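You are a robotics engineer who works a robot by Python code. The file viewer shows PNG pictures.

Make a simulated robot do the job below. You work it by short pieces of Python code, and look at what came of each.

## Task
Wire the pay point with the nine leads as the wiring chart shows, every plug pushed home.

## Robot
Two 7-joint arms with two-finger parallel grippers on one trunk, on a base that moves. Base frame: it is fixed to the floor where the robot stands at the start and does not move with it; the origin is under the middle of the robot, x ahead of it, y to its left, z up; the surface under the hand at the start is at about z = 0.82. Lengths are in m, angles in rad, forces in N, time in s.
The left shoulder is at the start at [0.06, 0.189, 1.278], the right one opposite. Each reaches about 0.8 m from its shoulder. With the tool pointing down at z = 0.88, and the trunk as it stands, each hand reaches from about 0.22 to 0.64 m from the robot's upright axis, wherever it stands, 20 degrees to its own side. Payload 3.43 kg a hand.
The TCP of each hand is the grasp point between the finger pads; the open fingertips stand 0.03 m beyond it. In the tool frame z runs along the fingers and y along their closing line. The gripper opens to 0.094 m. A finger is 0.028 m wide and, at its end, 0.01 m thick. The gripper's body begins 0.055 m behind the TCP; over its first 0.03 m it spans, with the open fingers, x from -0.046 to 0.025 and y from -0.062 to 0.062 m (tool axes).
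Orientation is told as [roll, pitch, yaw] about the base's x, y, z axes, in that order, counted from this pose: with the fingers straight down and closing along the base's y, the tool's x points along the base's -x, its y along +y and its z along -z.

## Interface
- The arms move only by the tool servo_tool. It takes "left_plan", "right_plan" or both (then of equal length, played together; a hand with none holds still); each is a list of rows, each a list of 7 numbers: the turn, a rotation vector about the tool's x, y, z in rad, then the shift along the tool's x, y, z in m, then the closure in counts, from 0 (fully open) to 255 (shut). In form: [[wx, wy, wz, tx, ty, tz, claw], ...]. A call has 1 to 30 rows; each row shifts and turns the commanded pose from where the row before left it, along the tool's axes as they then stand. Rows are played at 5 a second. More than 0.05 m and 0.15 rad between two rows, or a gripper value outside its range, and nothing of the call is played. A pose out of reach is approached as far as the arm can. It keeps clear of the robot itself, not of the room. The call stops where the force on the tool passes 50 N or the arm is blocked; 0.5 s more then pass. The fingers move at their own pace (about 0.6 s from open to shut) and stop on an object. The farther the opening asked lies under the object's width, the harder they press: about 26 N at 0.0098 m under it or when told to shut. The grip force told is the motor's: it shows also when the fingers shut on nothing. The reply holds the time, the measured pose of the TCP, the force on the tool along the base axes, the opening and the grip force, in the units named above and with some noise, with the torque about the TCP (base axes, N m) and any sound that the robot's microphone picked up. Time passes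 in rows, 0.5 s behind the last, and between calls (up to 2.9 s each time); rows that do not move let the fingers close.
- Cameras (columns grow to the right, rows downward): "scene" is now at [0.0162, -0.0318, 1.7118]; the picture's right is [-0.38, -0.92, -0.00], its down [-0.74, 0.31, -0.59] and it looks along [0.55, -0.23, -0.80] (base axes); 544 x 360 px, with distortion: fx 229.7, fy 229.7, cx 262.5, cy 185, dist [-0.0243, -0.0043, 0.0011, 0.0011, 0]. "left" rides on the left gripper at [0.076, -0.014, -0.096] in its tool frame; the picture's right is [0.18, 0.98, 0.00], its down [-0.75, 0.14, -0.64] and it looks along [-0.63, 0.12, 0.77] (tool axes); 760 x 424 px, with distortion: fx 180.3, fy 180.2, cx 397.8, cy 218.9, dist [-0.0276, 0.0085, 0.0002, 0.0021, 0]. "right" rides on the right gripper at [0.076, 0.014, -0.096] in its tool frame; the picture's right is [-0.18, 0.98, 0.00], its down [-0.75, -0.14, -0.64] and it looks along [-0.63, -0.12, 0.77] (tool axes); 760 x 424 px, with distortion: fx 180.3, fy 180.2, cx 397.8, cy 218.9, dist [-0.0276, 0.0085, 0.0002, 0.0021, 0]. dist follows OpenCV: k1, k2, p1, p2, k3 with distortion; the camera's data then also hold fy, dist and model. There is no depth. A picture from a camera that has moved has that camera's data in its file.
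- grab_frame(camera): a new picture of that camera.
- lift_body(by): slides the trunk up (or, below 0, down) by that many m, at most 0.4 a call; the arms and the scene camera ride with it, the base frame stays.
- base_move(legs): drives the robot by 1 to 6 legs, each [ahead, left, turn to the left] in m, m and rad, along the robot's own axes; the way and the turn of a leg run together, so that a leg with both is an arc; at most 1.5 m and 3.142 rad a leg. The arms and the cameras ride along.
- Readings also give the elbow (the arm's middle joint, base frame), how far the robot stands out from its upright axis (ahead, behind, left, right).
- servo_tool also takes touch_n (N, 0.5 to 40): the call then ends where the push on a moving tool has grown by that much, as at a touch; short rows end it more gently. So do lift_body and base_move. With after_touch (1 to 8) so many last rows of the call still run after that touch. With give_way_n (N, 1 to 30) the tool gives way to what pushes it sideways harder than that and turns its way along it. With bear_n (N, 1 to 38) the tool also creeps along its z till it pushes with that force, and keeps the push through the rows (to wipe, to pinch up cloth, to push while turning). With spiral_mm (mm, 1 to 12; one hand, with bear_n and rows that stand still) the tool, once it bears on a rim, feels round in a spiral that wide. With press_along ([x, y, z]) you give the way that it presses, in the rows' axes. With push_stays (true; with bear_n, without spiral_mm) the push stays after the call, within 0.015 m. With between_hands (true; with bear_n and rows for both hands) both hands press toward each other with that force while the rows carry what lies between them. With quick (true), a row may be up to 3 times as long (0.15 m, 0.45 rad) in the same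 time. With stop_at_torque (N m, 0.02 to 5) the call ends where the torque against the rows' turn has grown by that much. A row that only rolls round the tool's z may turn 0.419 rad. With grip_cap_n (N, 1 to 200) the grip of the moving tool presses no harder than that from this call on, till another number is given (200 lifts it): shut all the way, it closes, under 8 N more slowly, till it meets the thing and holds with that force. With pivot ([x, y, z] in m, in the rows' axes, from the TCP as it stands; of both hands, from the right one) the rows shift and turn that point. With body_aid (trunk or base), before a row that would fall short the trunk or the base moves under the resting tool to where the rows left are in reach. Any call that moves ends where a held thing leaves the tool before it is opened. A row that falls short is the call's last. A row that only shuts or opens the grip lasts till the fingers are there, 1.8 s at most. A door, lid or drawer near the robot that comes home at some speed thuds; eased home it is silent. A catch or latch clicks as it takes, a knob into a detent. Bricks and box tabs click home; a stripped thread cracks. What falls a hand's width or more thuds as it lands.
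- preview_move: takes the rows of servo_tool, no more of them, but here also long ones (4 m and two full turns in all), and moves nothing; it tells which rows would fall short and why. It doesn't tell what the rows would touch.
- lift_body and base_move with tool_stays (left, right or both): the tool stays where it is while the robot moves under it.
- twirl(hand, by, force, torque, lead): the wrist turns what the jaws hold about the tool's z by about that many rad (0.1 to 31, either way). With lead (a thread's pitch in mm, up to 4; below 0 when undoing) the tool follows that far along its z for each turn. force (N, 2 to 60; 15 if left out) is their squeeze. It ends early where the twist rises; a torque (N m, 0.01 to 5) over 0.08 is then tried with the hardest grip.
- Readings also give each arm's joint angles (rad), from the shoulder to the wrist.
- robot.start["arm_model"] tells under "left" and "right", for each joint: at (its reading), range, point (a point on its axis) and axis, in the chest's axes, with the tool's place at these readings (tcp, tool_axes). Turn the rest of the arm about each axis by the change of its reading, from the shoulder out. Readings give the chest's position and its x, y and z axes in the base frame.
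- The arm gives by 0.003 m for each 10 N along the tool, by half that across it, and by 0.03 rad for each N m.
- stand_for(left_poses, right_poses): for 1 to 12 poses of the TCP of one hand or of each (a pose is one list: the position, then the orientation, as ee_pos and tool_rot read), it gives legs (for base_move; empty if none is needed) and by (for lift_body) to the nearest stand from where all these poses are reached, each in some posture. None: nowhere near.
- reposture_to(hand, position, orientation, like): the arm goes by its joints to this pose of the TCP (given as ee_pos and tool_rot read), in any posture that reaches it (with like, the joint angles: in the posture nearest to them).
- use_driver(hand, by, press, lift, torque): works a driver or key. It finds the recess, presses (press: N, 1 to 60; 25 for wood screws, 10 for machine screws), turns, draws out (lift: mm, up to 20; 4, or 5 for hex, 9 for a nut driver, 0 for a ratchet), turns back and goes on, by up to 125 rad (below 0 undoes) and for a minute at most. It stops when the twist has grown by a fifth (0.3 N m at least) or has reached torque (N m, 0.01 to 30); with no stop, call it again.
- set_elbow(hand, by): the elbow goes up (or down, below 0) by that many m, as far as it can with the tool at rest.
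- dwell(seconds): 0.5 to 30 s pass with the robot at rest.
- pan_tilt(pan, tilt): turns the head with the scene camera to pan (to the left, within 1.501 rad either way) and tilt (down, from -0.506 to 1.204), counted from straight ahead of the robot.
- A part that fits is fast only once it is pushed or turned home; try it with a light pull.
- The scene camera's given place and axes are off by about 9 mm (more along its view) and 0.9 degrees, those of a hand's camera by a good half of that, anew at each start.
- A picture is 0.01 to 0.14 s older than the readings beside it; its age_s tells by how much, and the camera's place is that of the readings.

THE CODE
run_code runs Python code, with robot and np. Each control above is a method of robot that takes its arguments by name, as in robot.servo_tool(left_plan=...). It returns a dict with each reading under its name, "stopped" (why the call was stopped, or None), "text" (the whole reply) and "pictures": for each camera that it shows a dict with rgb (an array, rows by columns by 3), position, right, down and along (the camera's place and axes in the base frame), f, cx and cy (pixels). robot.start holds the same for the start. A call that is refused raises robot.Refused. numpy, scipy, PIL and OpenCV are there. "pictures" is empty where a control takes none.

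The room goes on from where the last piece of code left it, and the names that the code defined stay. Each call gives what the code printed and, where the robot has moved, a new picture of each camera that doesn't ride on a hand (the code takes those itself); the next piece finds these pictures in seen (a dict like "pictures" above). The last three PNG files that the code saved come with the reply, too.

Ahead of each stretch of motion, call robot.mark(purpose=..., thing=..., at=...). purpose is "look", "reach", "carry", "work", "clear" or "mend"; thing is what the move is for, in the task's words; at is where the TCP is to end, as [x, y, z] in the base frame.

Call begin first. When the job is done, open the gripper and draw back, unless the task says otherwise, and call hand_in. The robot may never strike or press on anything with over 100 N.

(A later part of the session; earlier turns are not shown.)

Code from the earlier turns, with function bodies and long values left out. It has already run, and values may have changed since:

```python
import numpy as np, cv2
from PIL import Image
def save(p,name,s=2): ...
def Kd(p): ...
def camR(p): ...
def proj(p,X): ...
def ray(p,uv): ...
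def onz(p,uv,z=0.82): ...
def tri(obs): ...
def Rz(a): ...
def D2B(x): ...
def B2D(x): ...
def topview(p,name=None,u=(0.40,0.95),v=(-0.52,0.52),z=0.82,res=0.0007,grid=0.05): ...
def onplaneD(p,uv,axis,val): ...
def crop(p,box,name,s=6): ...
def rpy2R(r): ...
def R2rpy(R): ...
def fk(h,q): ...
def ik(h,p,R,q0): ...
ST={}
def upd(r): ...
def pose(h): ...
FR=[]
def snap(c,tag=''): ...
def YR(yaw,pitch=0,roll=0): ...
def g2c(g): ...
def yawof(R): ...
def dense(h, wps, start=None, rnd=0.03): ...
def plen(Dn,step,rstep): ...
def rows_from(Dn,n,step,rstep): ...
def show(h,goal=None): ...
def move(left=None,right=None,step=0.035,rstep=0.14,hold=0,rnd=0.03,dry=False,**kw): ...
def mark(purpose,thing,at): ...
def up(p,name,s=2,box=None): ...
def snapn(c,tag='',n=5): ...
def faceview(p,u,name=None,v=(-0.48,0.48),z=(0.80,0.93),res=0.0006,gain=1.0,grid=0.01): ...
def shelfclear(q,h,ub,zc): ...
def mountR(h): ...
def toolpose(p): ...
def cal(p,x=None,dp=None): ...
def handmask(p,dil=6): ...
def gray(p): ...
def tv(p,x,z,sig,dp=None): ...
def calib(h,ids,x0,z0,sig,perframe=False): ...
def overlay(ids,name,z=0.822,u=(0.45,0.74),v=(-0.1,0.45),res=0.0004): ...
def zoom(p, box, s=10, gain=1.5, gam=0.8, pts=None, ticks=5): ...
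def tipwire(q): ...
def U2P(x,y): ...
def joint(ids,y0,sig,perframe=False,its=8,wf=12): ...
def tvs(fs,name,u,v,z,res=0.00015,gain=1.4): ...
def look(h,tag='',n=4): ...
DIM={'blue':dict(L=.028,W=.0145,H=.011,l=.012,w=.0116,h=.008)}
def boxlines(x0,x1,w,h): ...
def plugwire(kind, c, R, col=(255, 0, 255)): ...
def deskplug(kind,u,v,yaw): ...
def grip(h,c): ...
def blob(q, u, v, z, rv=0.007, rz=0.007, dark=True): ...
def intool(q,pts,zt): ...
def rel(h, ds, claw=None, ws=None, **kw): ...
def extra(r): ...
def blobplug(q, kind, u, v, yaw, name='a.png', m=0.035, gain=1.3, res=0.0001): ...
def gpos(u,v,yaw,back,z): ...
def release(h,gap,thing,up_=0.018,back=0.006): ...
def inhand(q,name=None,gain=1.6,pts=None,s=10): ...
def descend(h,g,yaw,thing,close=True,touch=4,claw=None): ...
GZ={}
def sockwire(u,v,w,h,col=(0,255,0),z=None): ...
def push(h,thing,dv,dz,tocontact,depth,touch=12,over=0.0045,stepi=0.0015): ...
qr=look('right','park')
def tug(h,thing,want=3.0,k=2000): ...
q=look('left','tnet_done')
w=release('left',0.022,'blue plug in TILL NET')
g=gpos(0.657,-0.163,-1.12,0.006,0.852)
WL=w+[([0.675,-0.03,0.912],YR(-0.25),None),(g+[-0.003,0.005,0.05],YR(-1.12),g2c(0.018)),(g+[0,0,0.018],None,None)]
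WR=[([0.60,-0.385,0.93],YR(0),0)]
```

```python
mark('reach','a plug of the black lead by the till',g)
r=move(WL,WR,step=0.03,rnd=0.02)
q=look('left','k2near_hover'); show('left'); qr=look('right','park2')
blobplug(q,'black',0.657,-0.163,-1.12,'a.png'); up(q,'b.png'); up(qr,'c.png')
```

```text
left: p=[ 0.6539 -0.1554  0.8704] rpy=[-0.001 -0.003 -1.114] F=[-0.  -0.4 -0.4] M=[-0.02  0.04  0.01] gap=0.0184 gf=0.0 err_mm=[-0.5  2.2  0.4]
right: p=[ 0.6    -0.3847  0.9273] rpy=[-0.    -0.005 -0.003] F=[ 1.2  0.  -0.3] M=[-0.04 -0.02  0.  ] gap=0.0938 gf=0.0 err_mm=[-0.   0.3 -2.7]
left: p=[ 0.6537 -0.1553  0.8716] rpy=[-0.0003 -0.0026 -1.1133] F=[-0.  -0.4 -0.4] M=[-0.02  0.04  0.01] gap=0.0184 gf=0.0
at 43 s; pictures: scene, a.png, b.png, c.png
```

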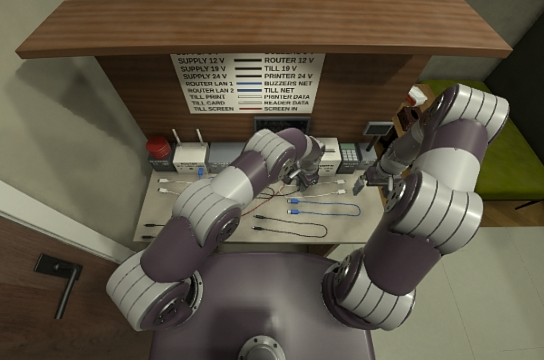

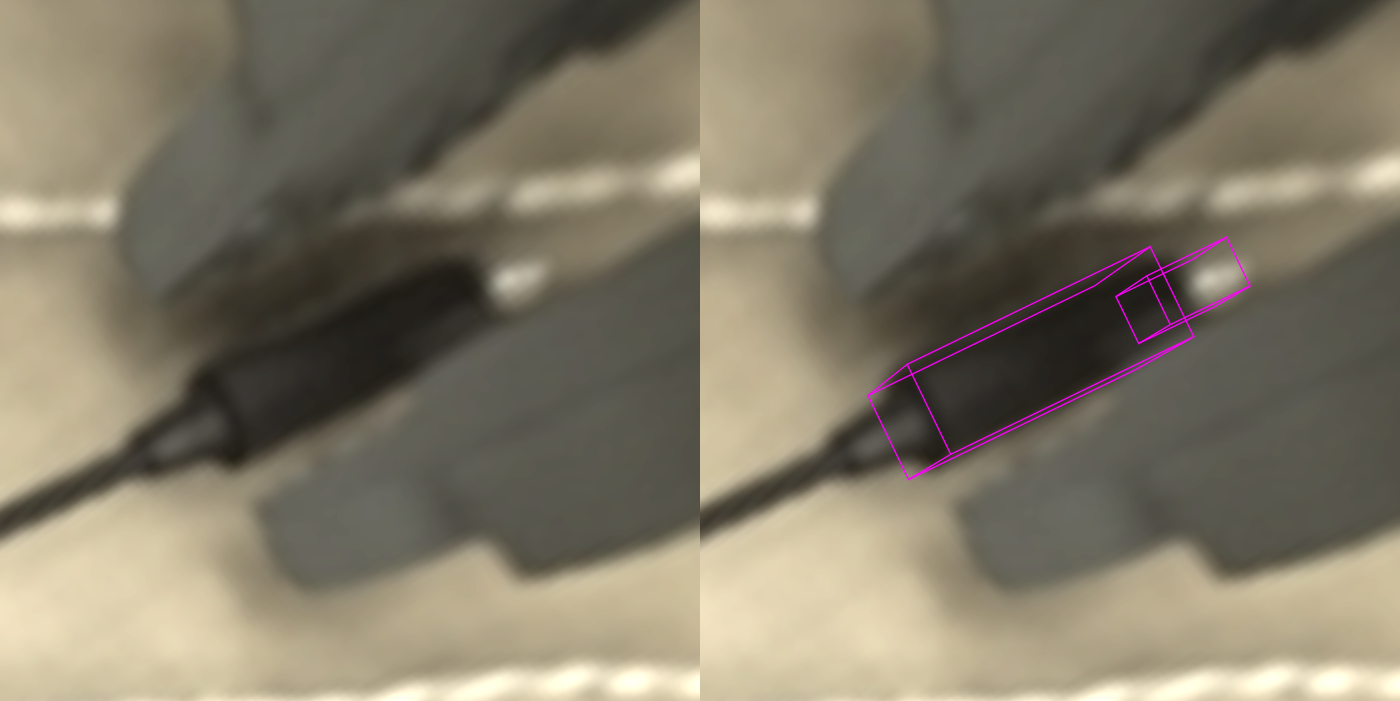

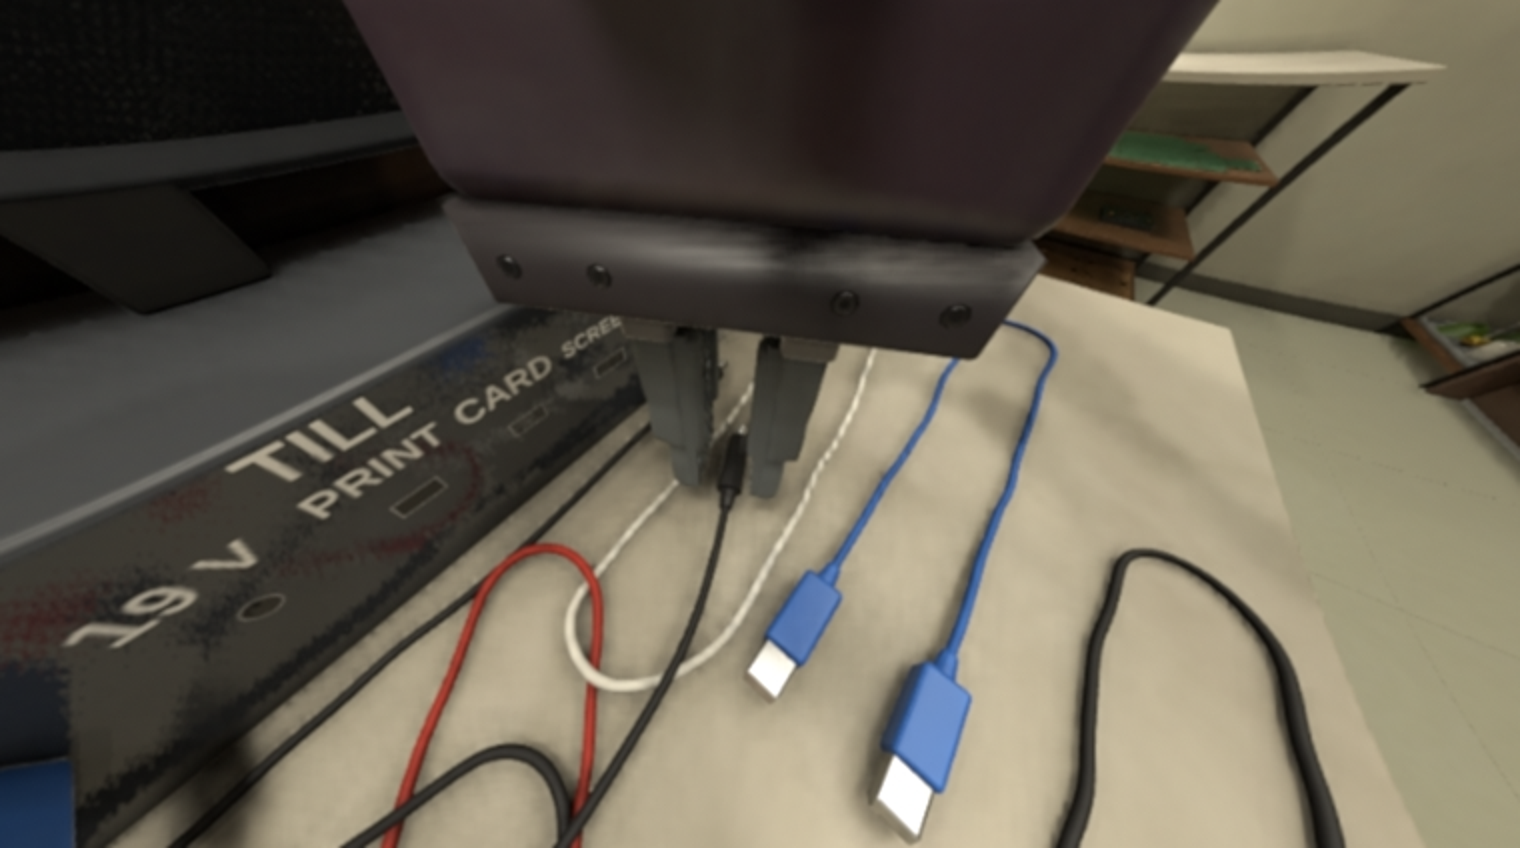

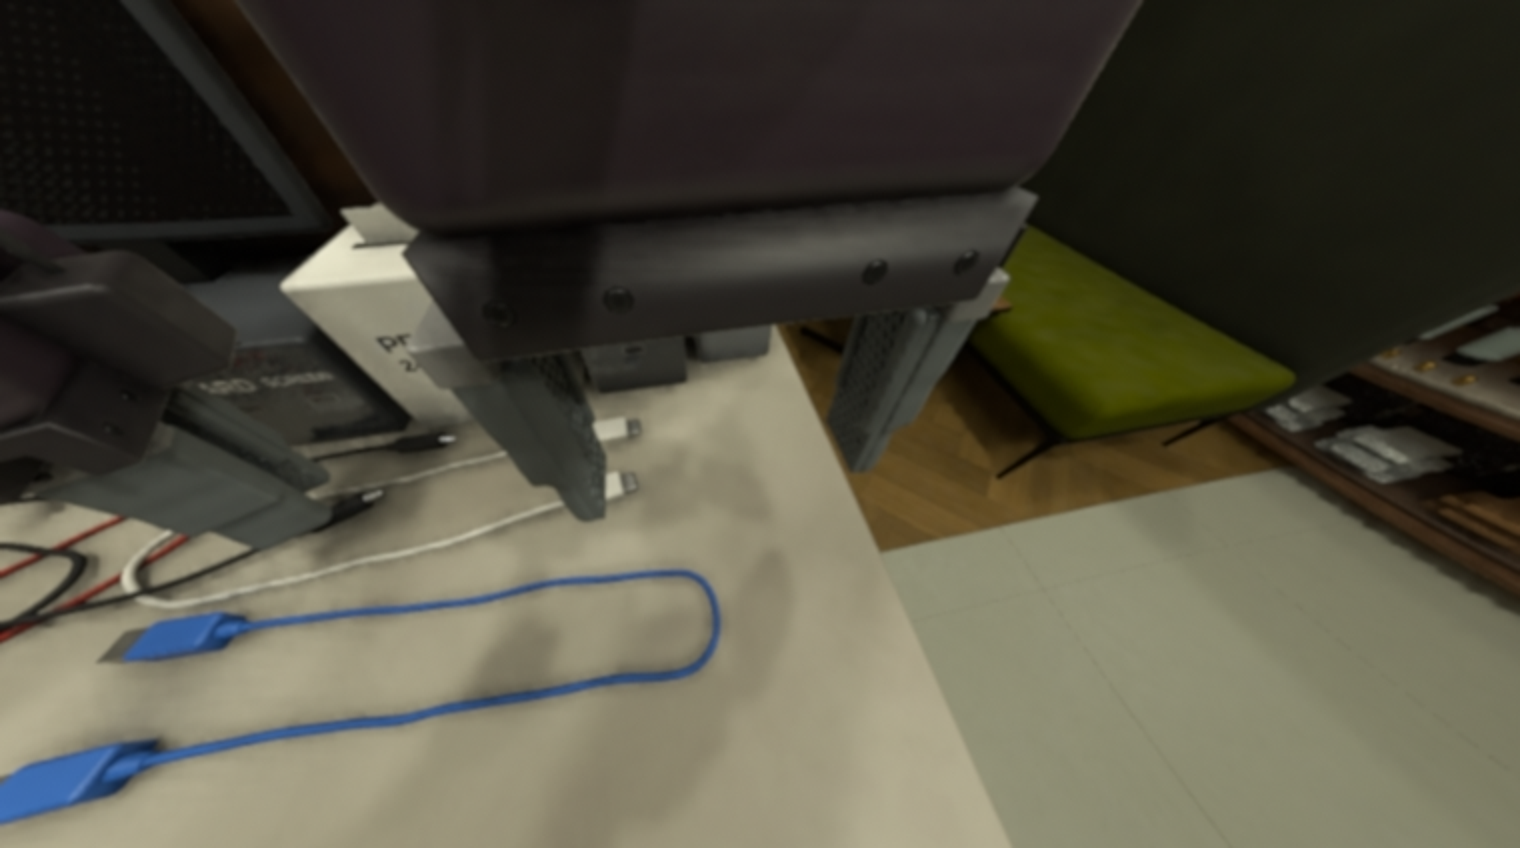

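```python
Image.fromarray(zoom(cal(FR[26]),(290,215,490,350),s=7,gain=1.8,gam=0.8,ticks=0)).save('a.png')
Image.fromarray(zoom(cal(FR[26]),(30,140,260,300),s=6,gain=1.6,gam=0.8,ticks=0)).save('b.png')
Image.fromarray(zoom(cal(FR[19]),(545,250,760,424),s=6,gain=1.5,gam=0.7,ticks=0)).save('c.png')
```

```text
at 43 s; pictures: a.png, b.png, c.png
```

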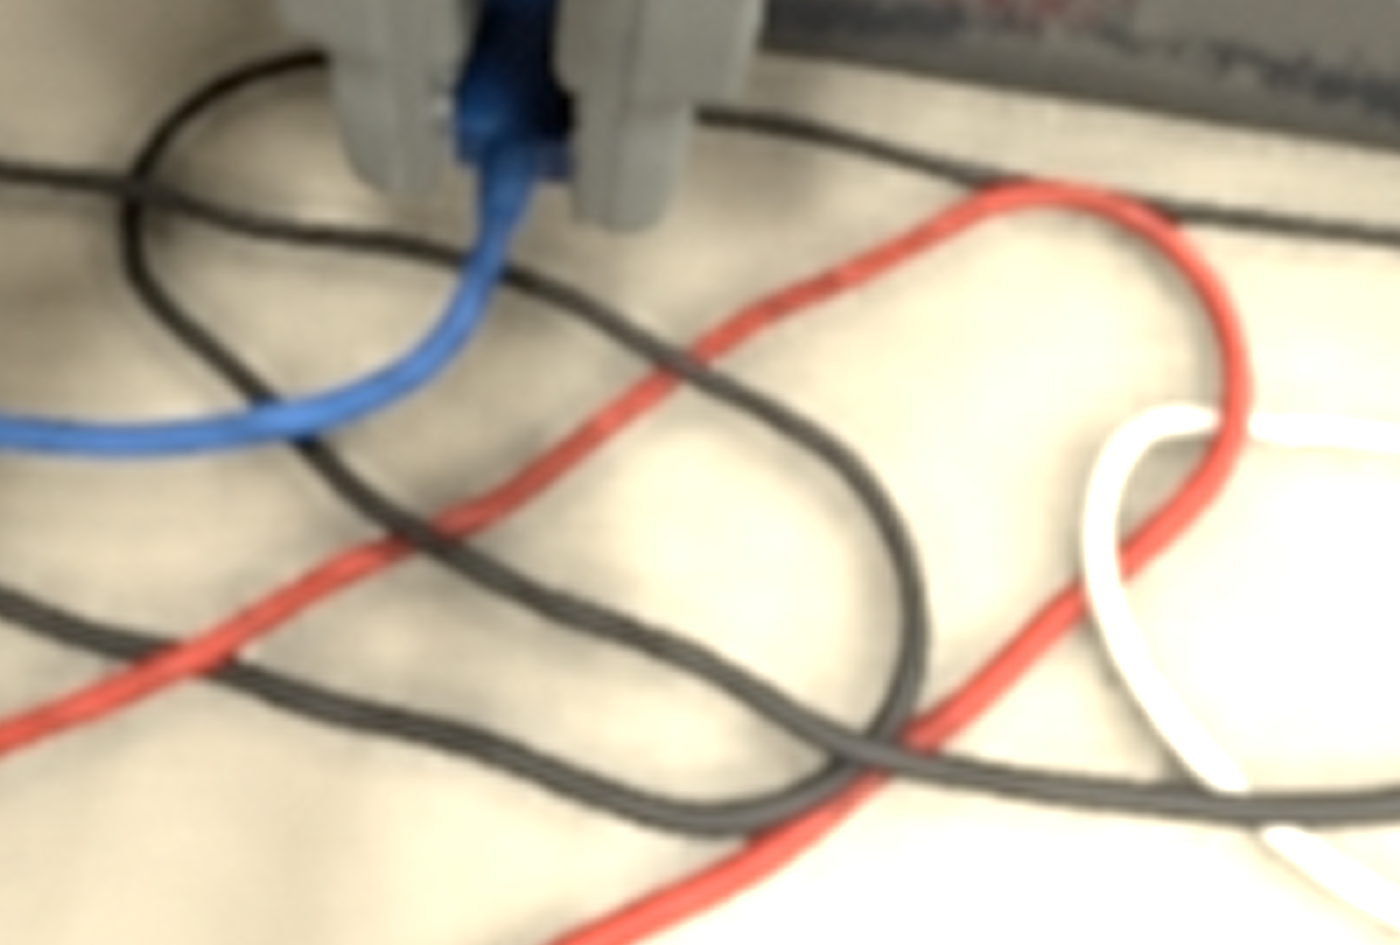

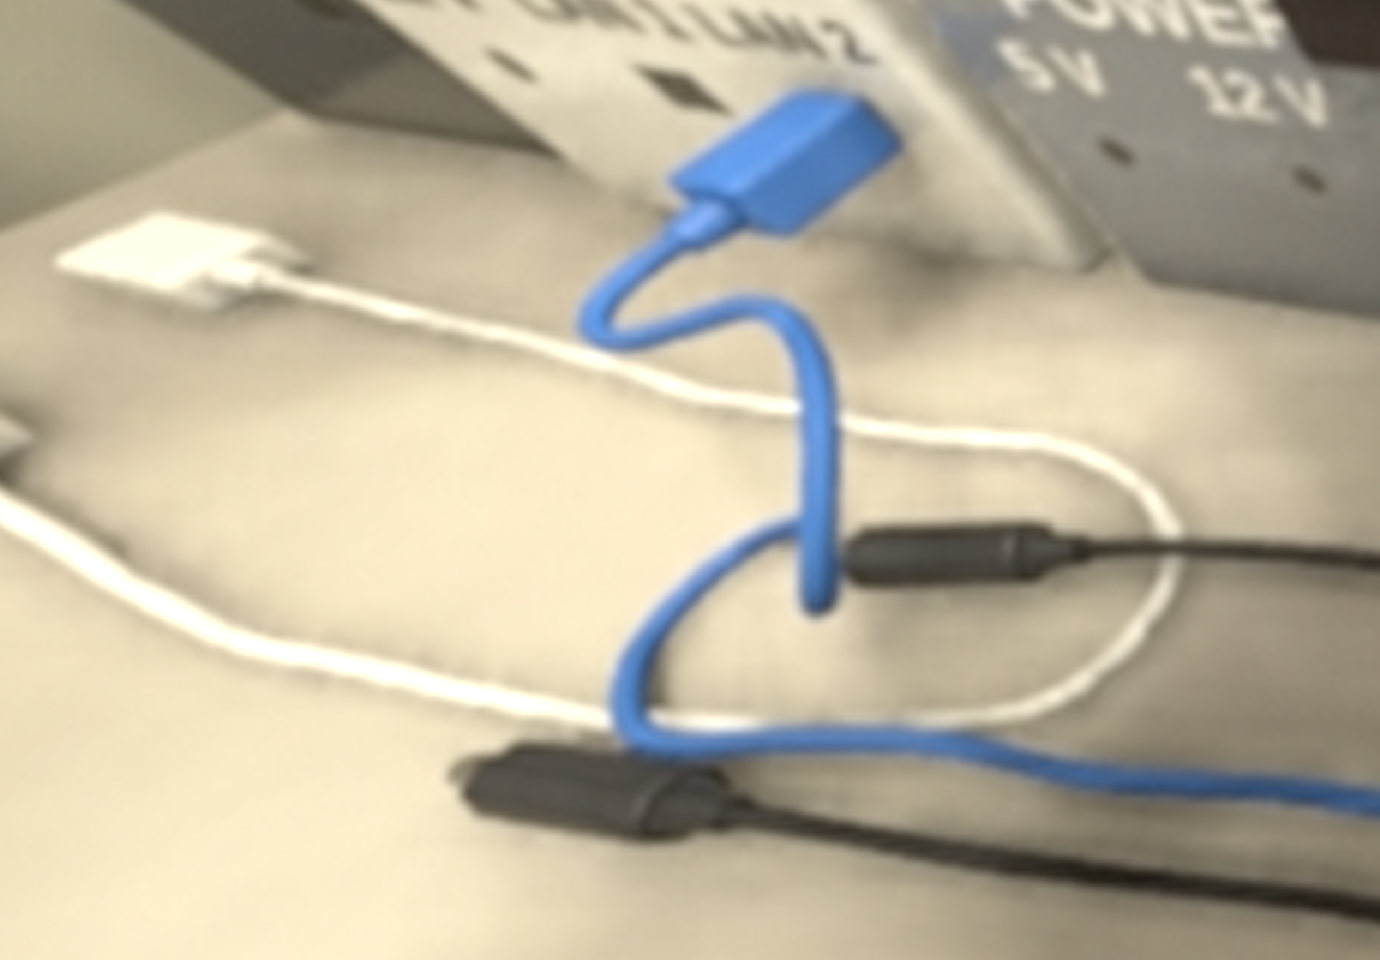

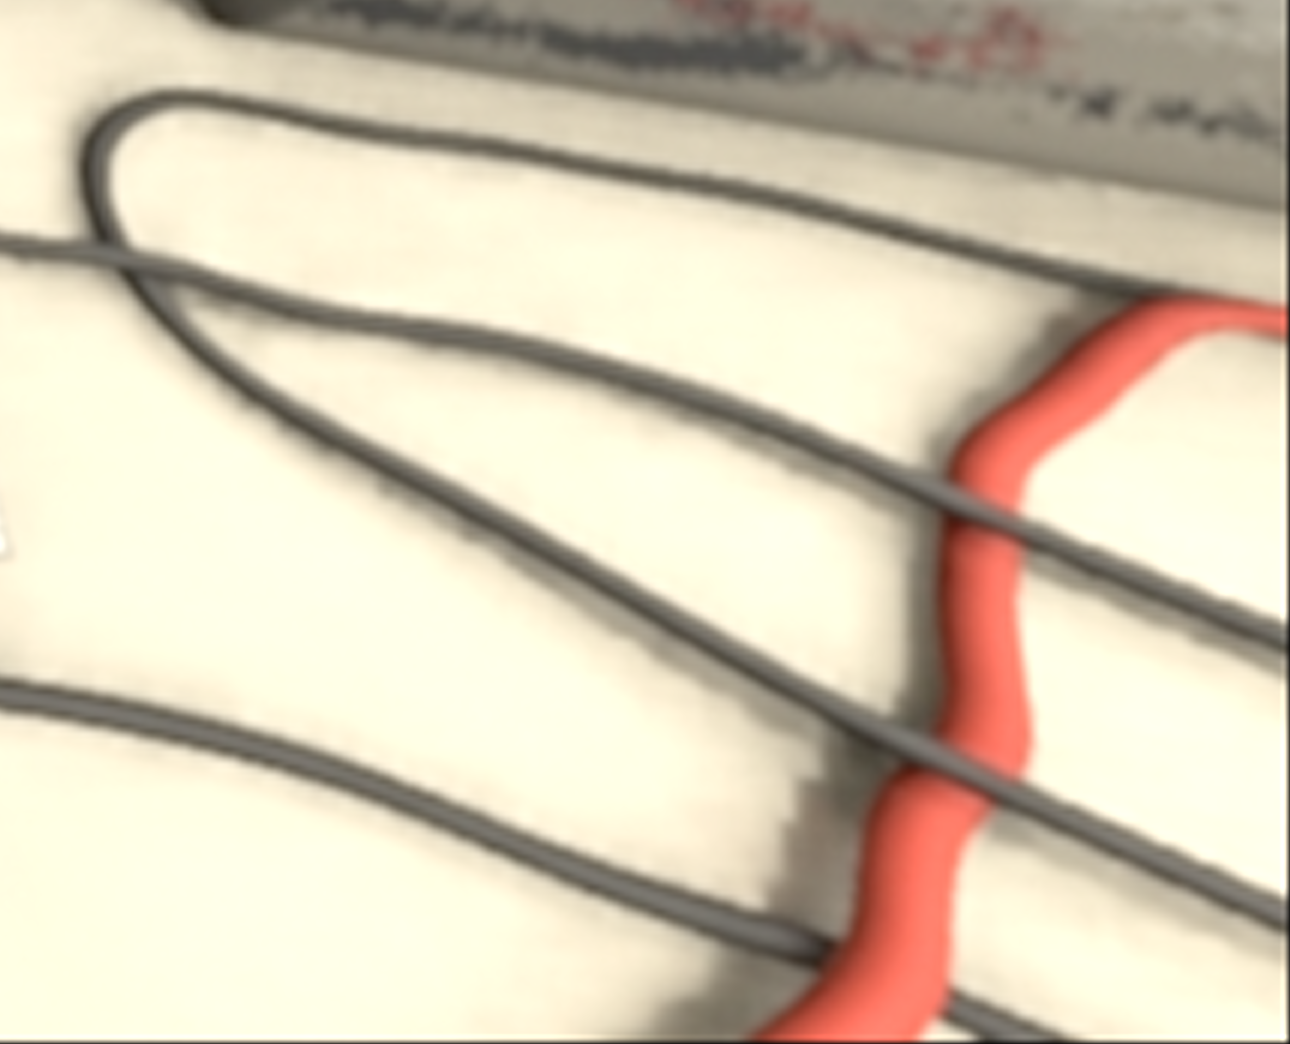

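```python
q0,q1=descend('left',gpos(0.6568,-0.163,-1.12,0.0065,0.8525),-1.12,'a plug of the black lead by the till',touch=2.5)
Image.fromarray(np.hstack([inhand(q0,gain=2.2),inhand(q1,gain=2.2)])).save('a.png')
qr=look('right'); Image.fromarray(zoom(qr,(0,100,260,320),s=5,gain=1.6,ticks=0)).save('b.png')
```

```text
>> stopped in row 5 (left hand): the force on the tool changed by as much as was asked; the commanded pose now lies on the row's line, as far along as the tool got | stopped in row 5 (left hand): the force on the tool changed by as much as was asked; the commanded pose now lies on the row's line, as far along as the tool got
left: p=[ 0.6537 -0.1595  0.854 ] rpy=[-0.002 -0.001 -1.121] F=[-0.2  0.3  0.6] M=[ 0.   -0.01 -0.03] gap=0.0184 gf=0.1 err_mm=[-0.2 -2.3  1.5]
left: p=[ 0.6529 -0.1598  0.8542] rpy=[-0.0001 -0.0044 -1.122 ] F=[-0.2  0.3  0.6] M=[ 0.   -0.01 -0.03] gap=0.0184 gf=0.1
at 45 s; pictures: scene, a.png, b.png
```

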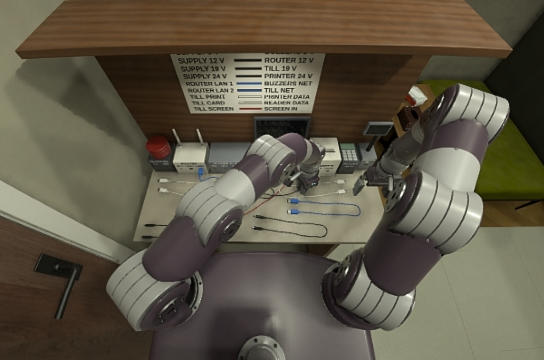

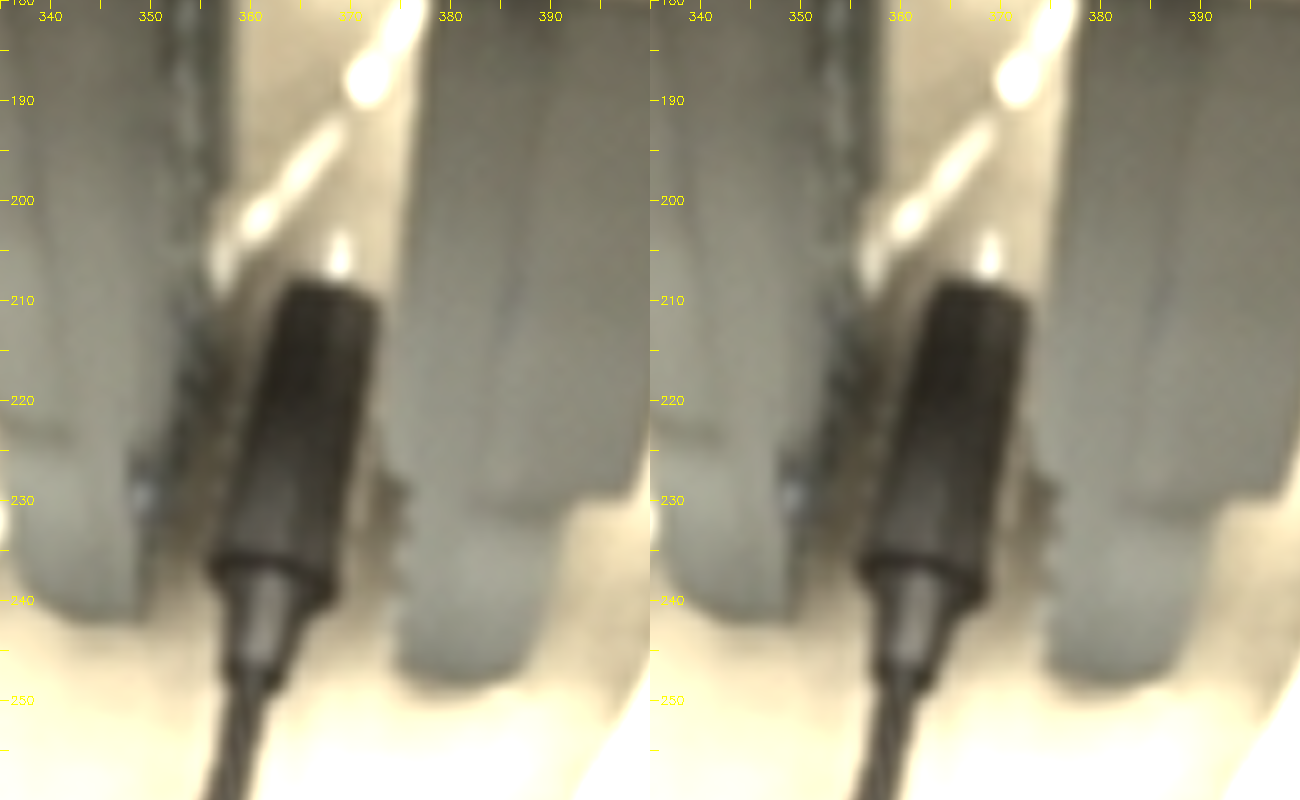

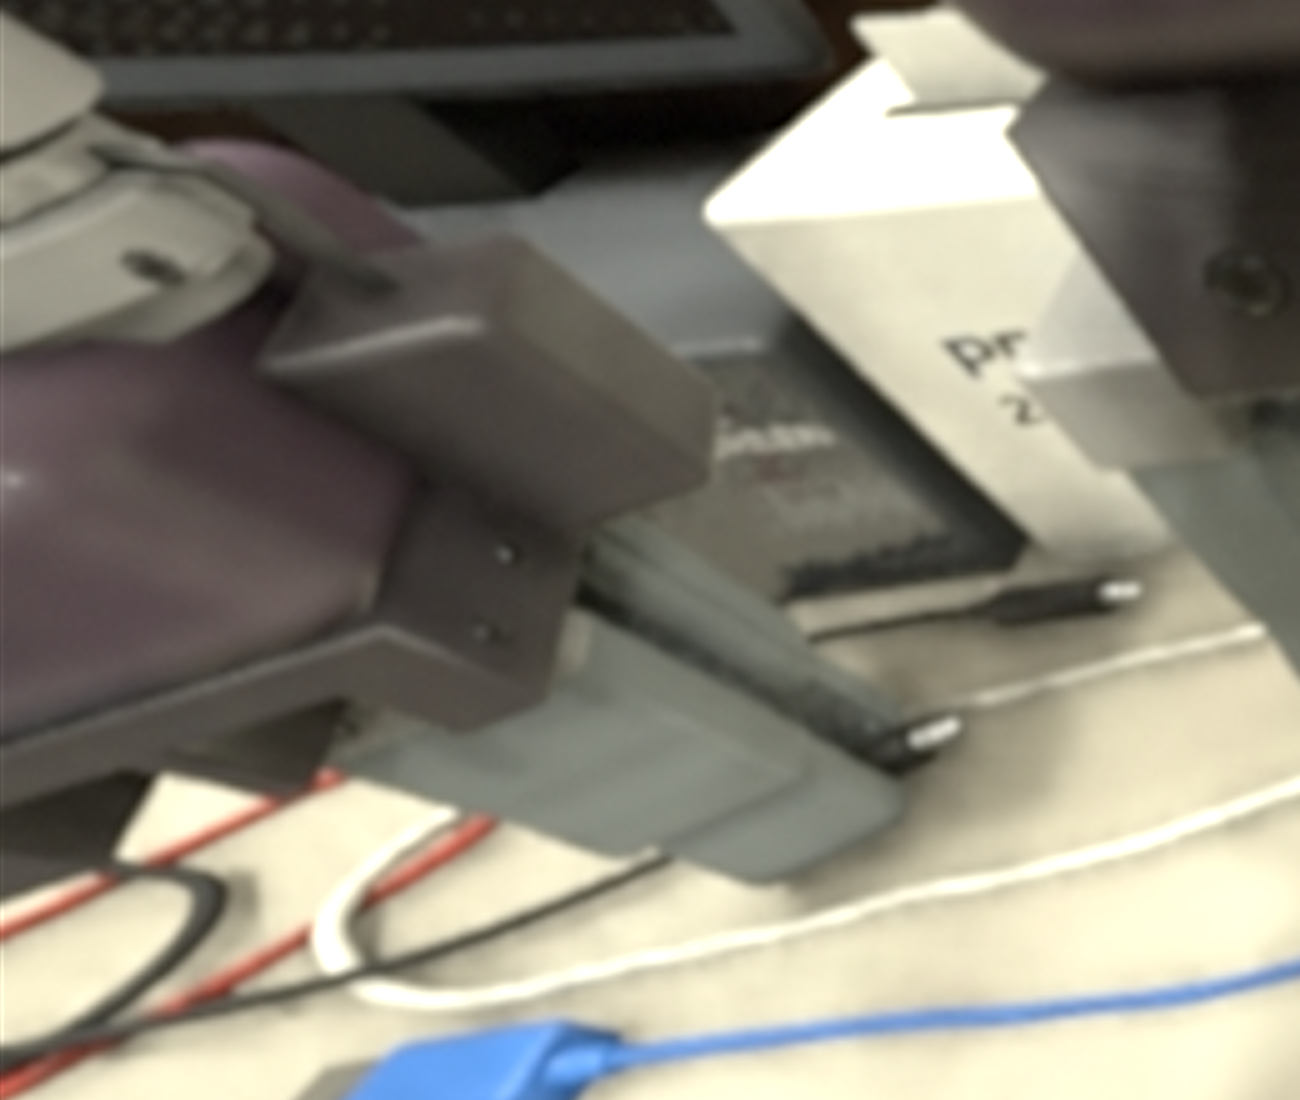

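```python
e1=pose('left')[0]; grip('left',255); e2=pose('left')[0]; q1=look('left','k2near grip'); show('left')
GZ['left']=np.mean([0.854,e1[2],e2[2],B2D(q1['T'])[2]]); print(GZ)
Image.fromarray(np.hstack([inhand(q0,gain=2.2),inhand(q1,gain=2.2)])).save('a.png')
```

```text
left: p=[ 0.6538 -0.1595  0.854 ] rpy=[-0.002  0.    -1.121] F=[-0.7  0.8  0.7] M=[ 0.02 -0.01 -0.01] gap=0.0106 gf=26.3
left: p=[ 0.6529 -0.1597  0.8542] rpy=[-0.     -0.0032 -1.1219] F=[-0.7  0.8  0.7] M=[ 0.02 -0.01 -0.01] gap=0.0106 gf=26.3
{'left': np.float64(0.8541187504010935)}
at 45 s; pictures: scene, a.png
```

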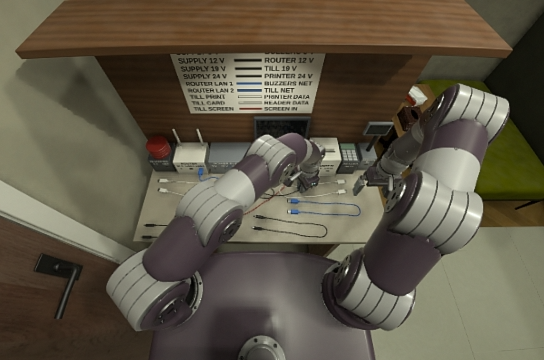

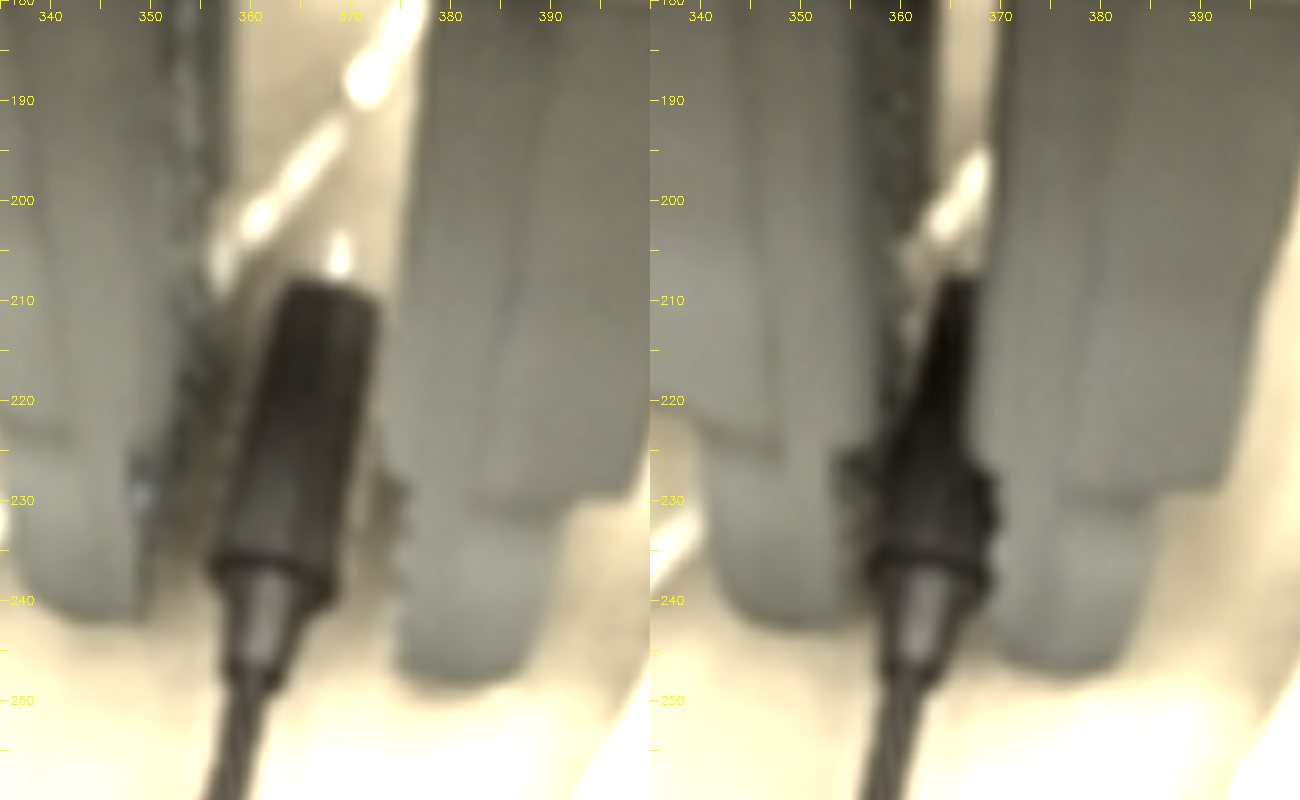

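```python
p,R=pose('left')
mark('carry','black lead to ROUTER 12 V, drawing its far plug off the printer',[0.48,0.27,0.915])
r=move([(p+[-0.005,0.008,0.05],R,255),([0.59,-0.06,0.925],YR(-0.85),255),([0.52,0.10,0.925],YR(-0.4),255),([0.48,0.27,0.915],YR(0),255)],step=0.03,rnd=0.04)
q=look('left','k2 drag'); show('left'); qr=look('right')
up(q,'a.png'); topview(qr,'b.png',u=(0.52,0.76),v=(-0.3,0.1),res=0.0003); topview(snapn('scene',n=3),'c.png')
```

```text
left: p=[0.4818 0.2711 0.9181] rpy=[ 0.001  0.003 -0.006] F=[-0.6  0.2  0. ] M=[-0.02  0.    0.02] gap=0.0106 gf=26.0 err_mm=[1.8 1.1 3.1]
left: p=[0.4818 0.2718 0.9181] rpy=[-0.0001  0.0014 -0.0046] F=[-0.6  0.2  0. ] M=[-0.02  0.    0.02] gap=0.0106 gf=26.0
at 50 s; pictures: scene, a.png, b.png, c.png
```

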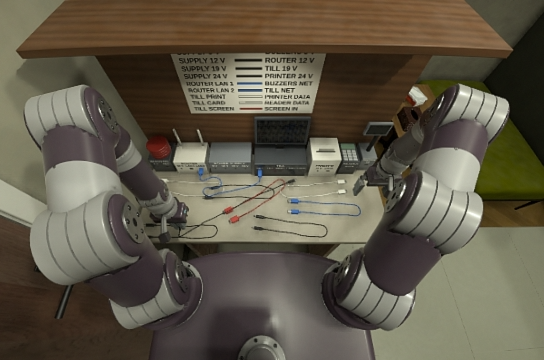

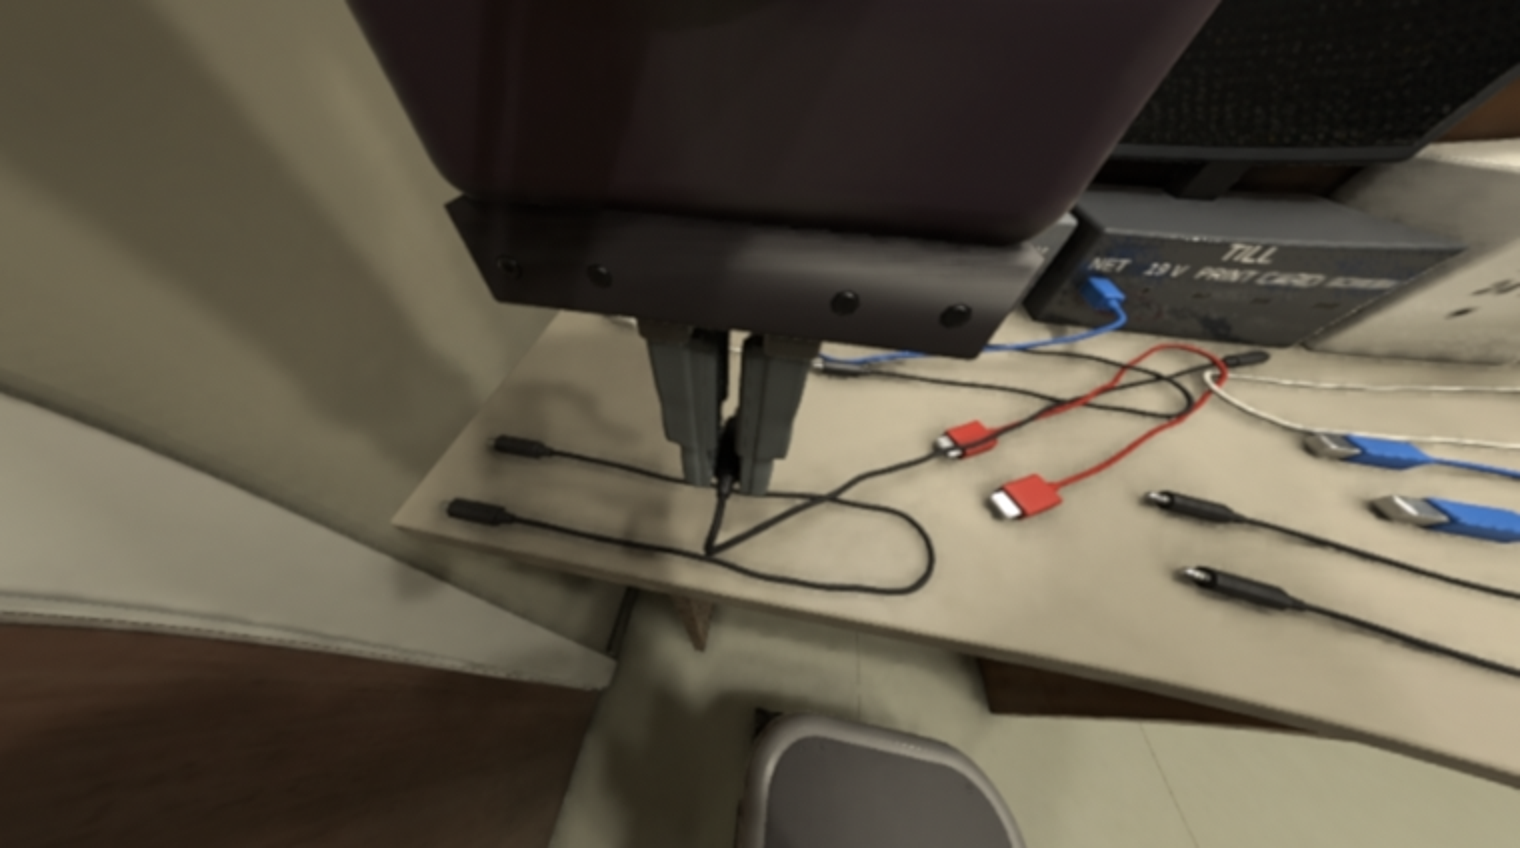

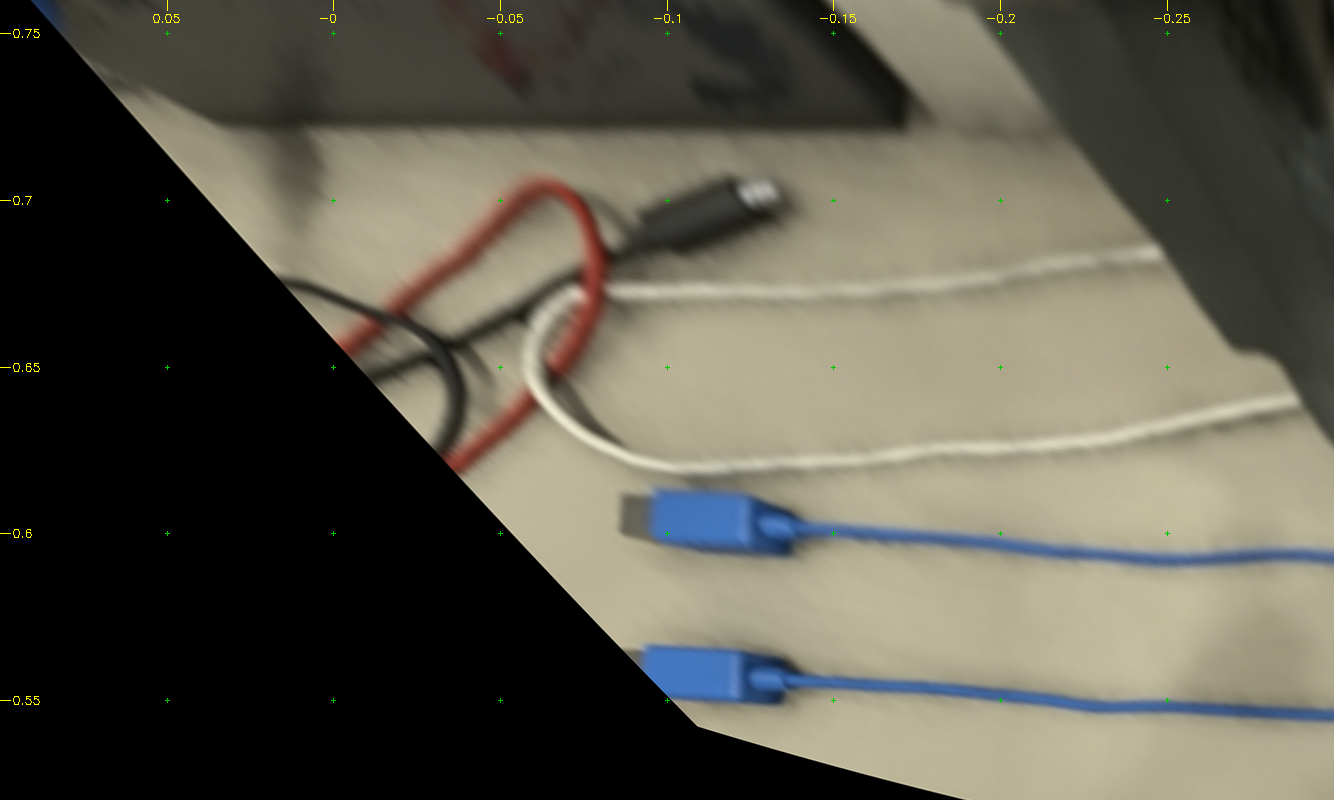

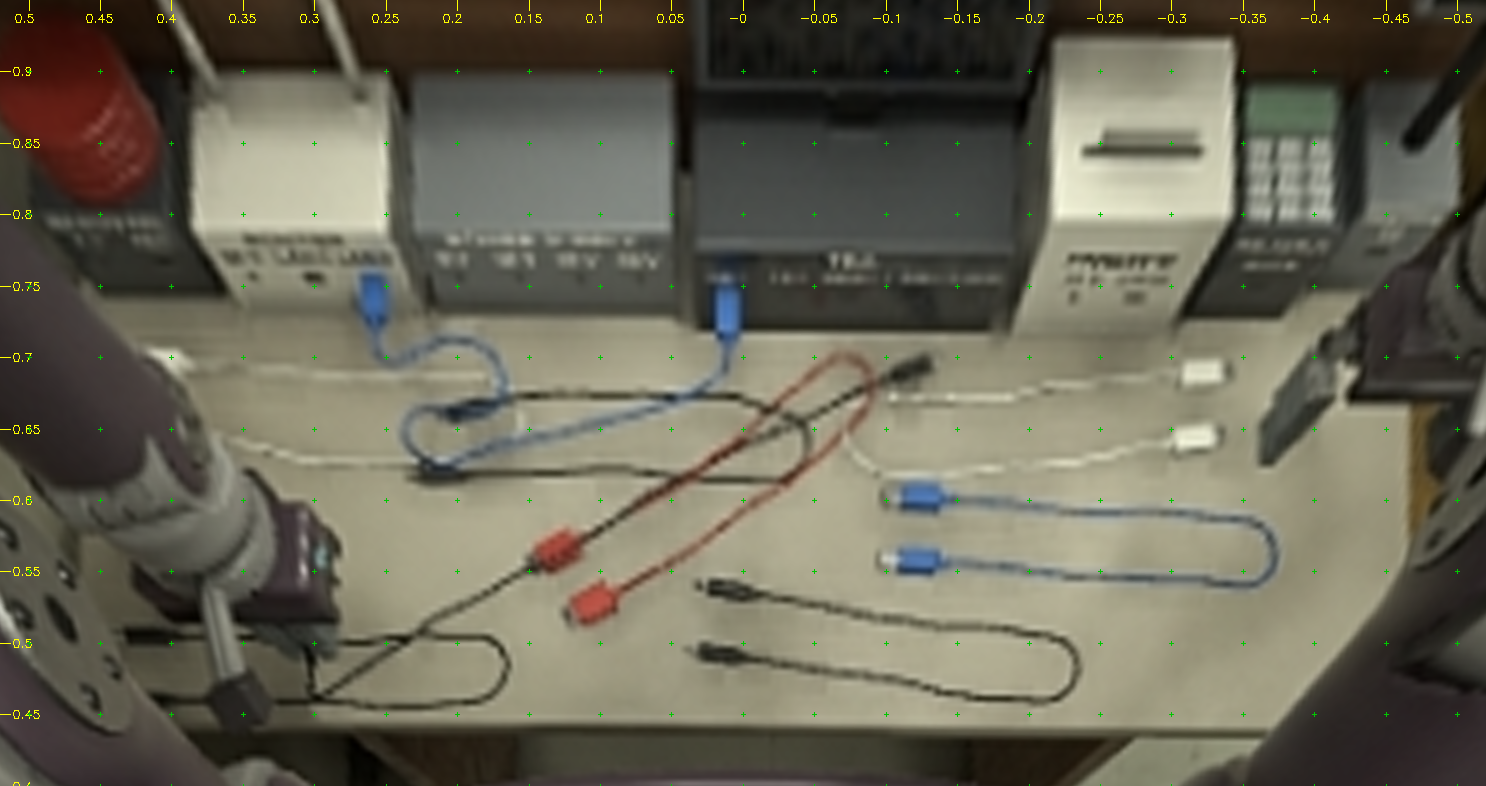

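```python
def intoolx(q,pts,xt):
    d=ray(q,[U2P(*a) for a in pts])@q['R']; o=q['R'].T@(q['position']-q['T']); t=(xt-o[0])/d[:,0]
    return o+d*t[:,None]
q14=cal(FR[14])
for xt in(0.008,0.012):
    X=intoolx(q14,[(410,231),(430,183),(437,175),(316.5,217),(302,170),(296,158)],xt); X[:,1]=np.abs(X[:,1])-0.0335/2; print(X)
print(intoolx(q14,[(248,150),(487,179)],0.02),intoolx(q14,[(248,150),(487,179)],0.025))
blobplug(qr,'black',0.690,-0.114,-1.15,'a.png',m=0.05,res=0.00014); blobplug(q,'black',0.690,-0.114,-1.15,'b.png',m=0.05,res=0.00014)
Image.fromarray(zoom(q,(440,150,680,280),s=6,gain=1.5,ticks=0)).save('c.png')
```

```text
[[ 0.008   0.0162  0.008 ]
 [ 0.008   0.0166 -0.0377]
 [ 0.008   0.0183 -0.0432]
 [ 0.008   0.0184  0.0089]
 [ 0.008   0.0181 -0.0354]
 [ 0.008   0.0194 -0.0431]]
[[ 0.012   0.015   0.0019]
 [ 0.012   0.0154 -0.0411]
 [ 0.012   0.017  -0.0463]
 [ 0.012   0.0158  0.0028]
 [ 0.012   0.0155 -0.039 ]
 [ 0.012   0.0167 -0.0463]]
[[ 0.02    0.0504 -0.054 ]
 [ 0.02   -0.0495 -0.0538]] [[ 0.025   0.0452 -0.0579]
 [ 0.025  -0.0462 -0.0577]]
at 50 s; pictures: a.png, b.png, c.png
```

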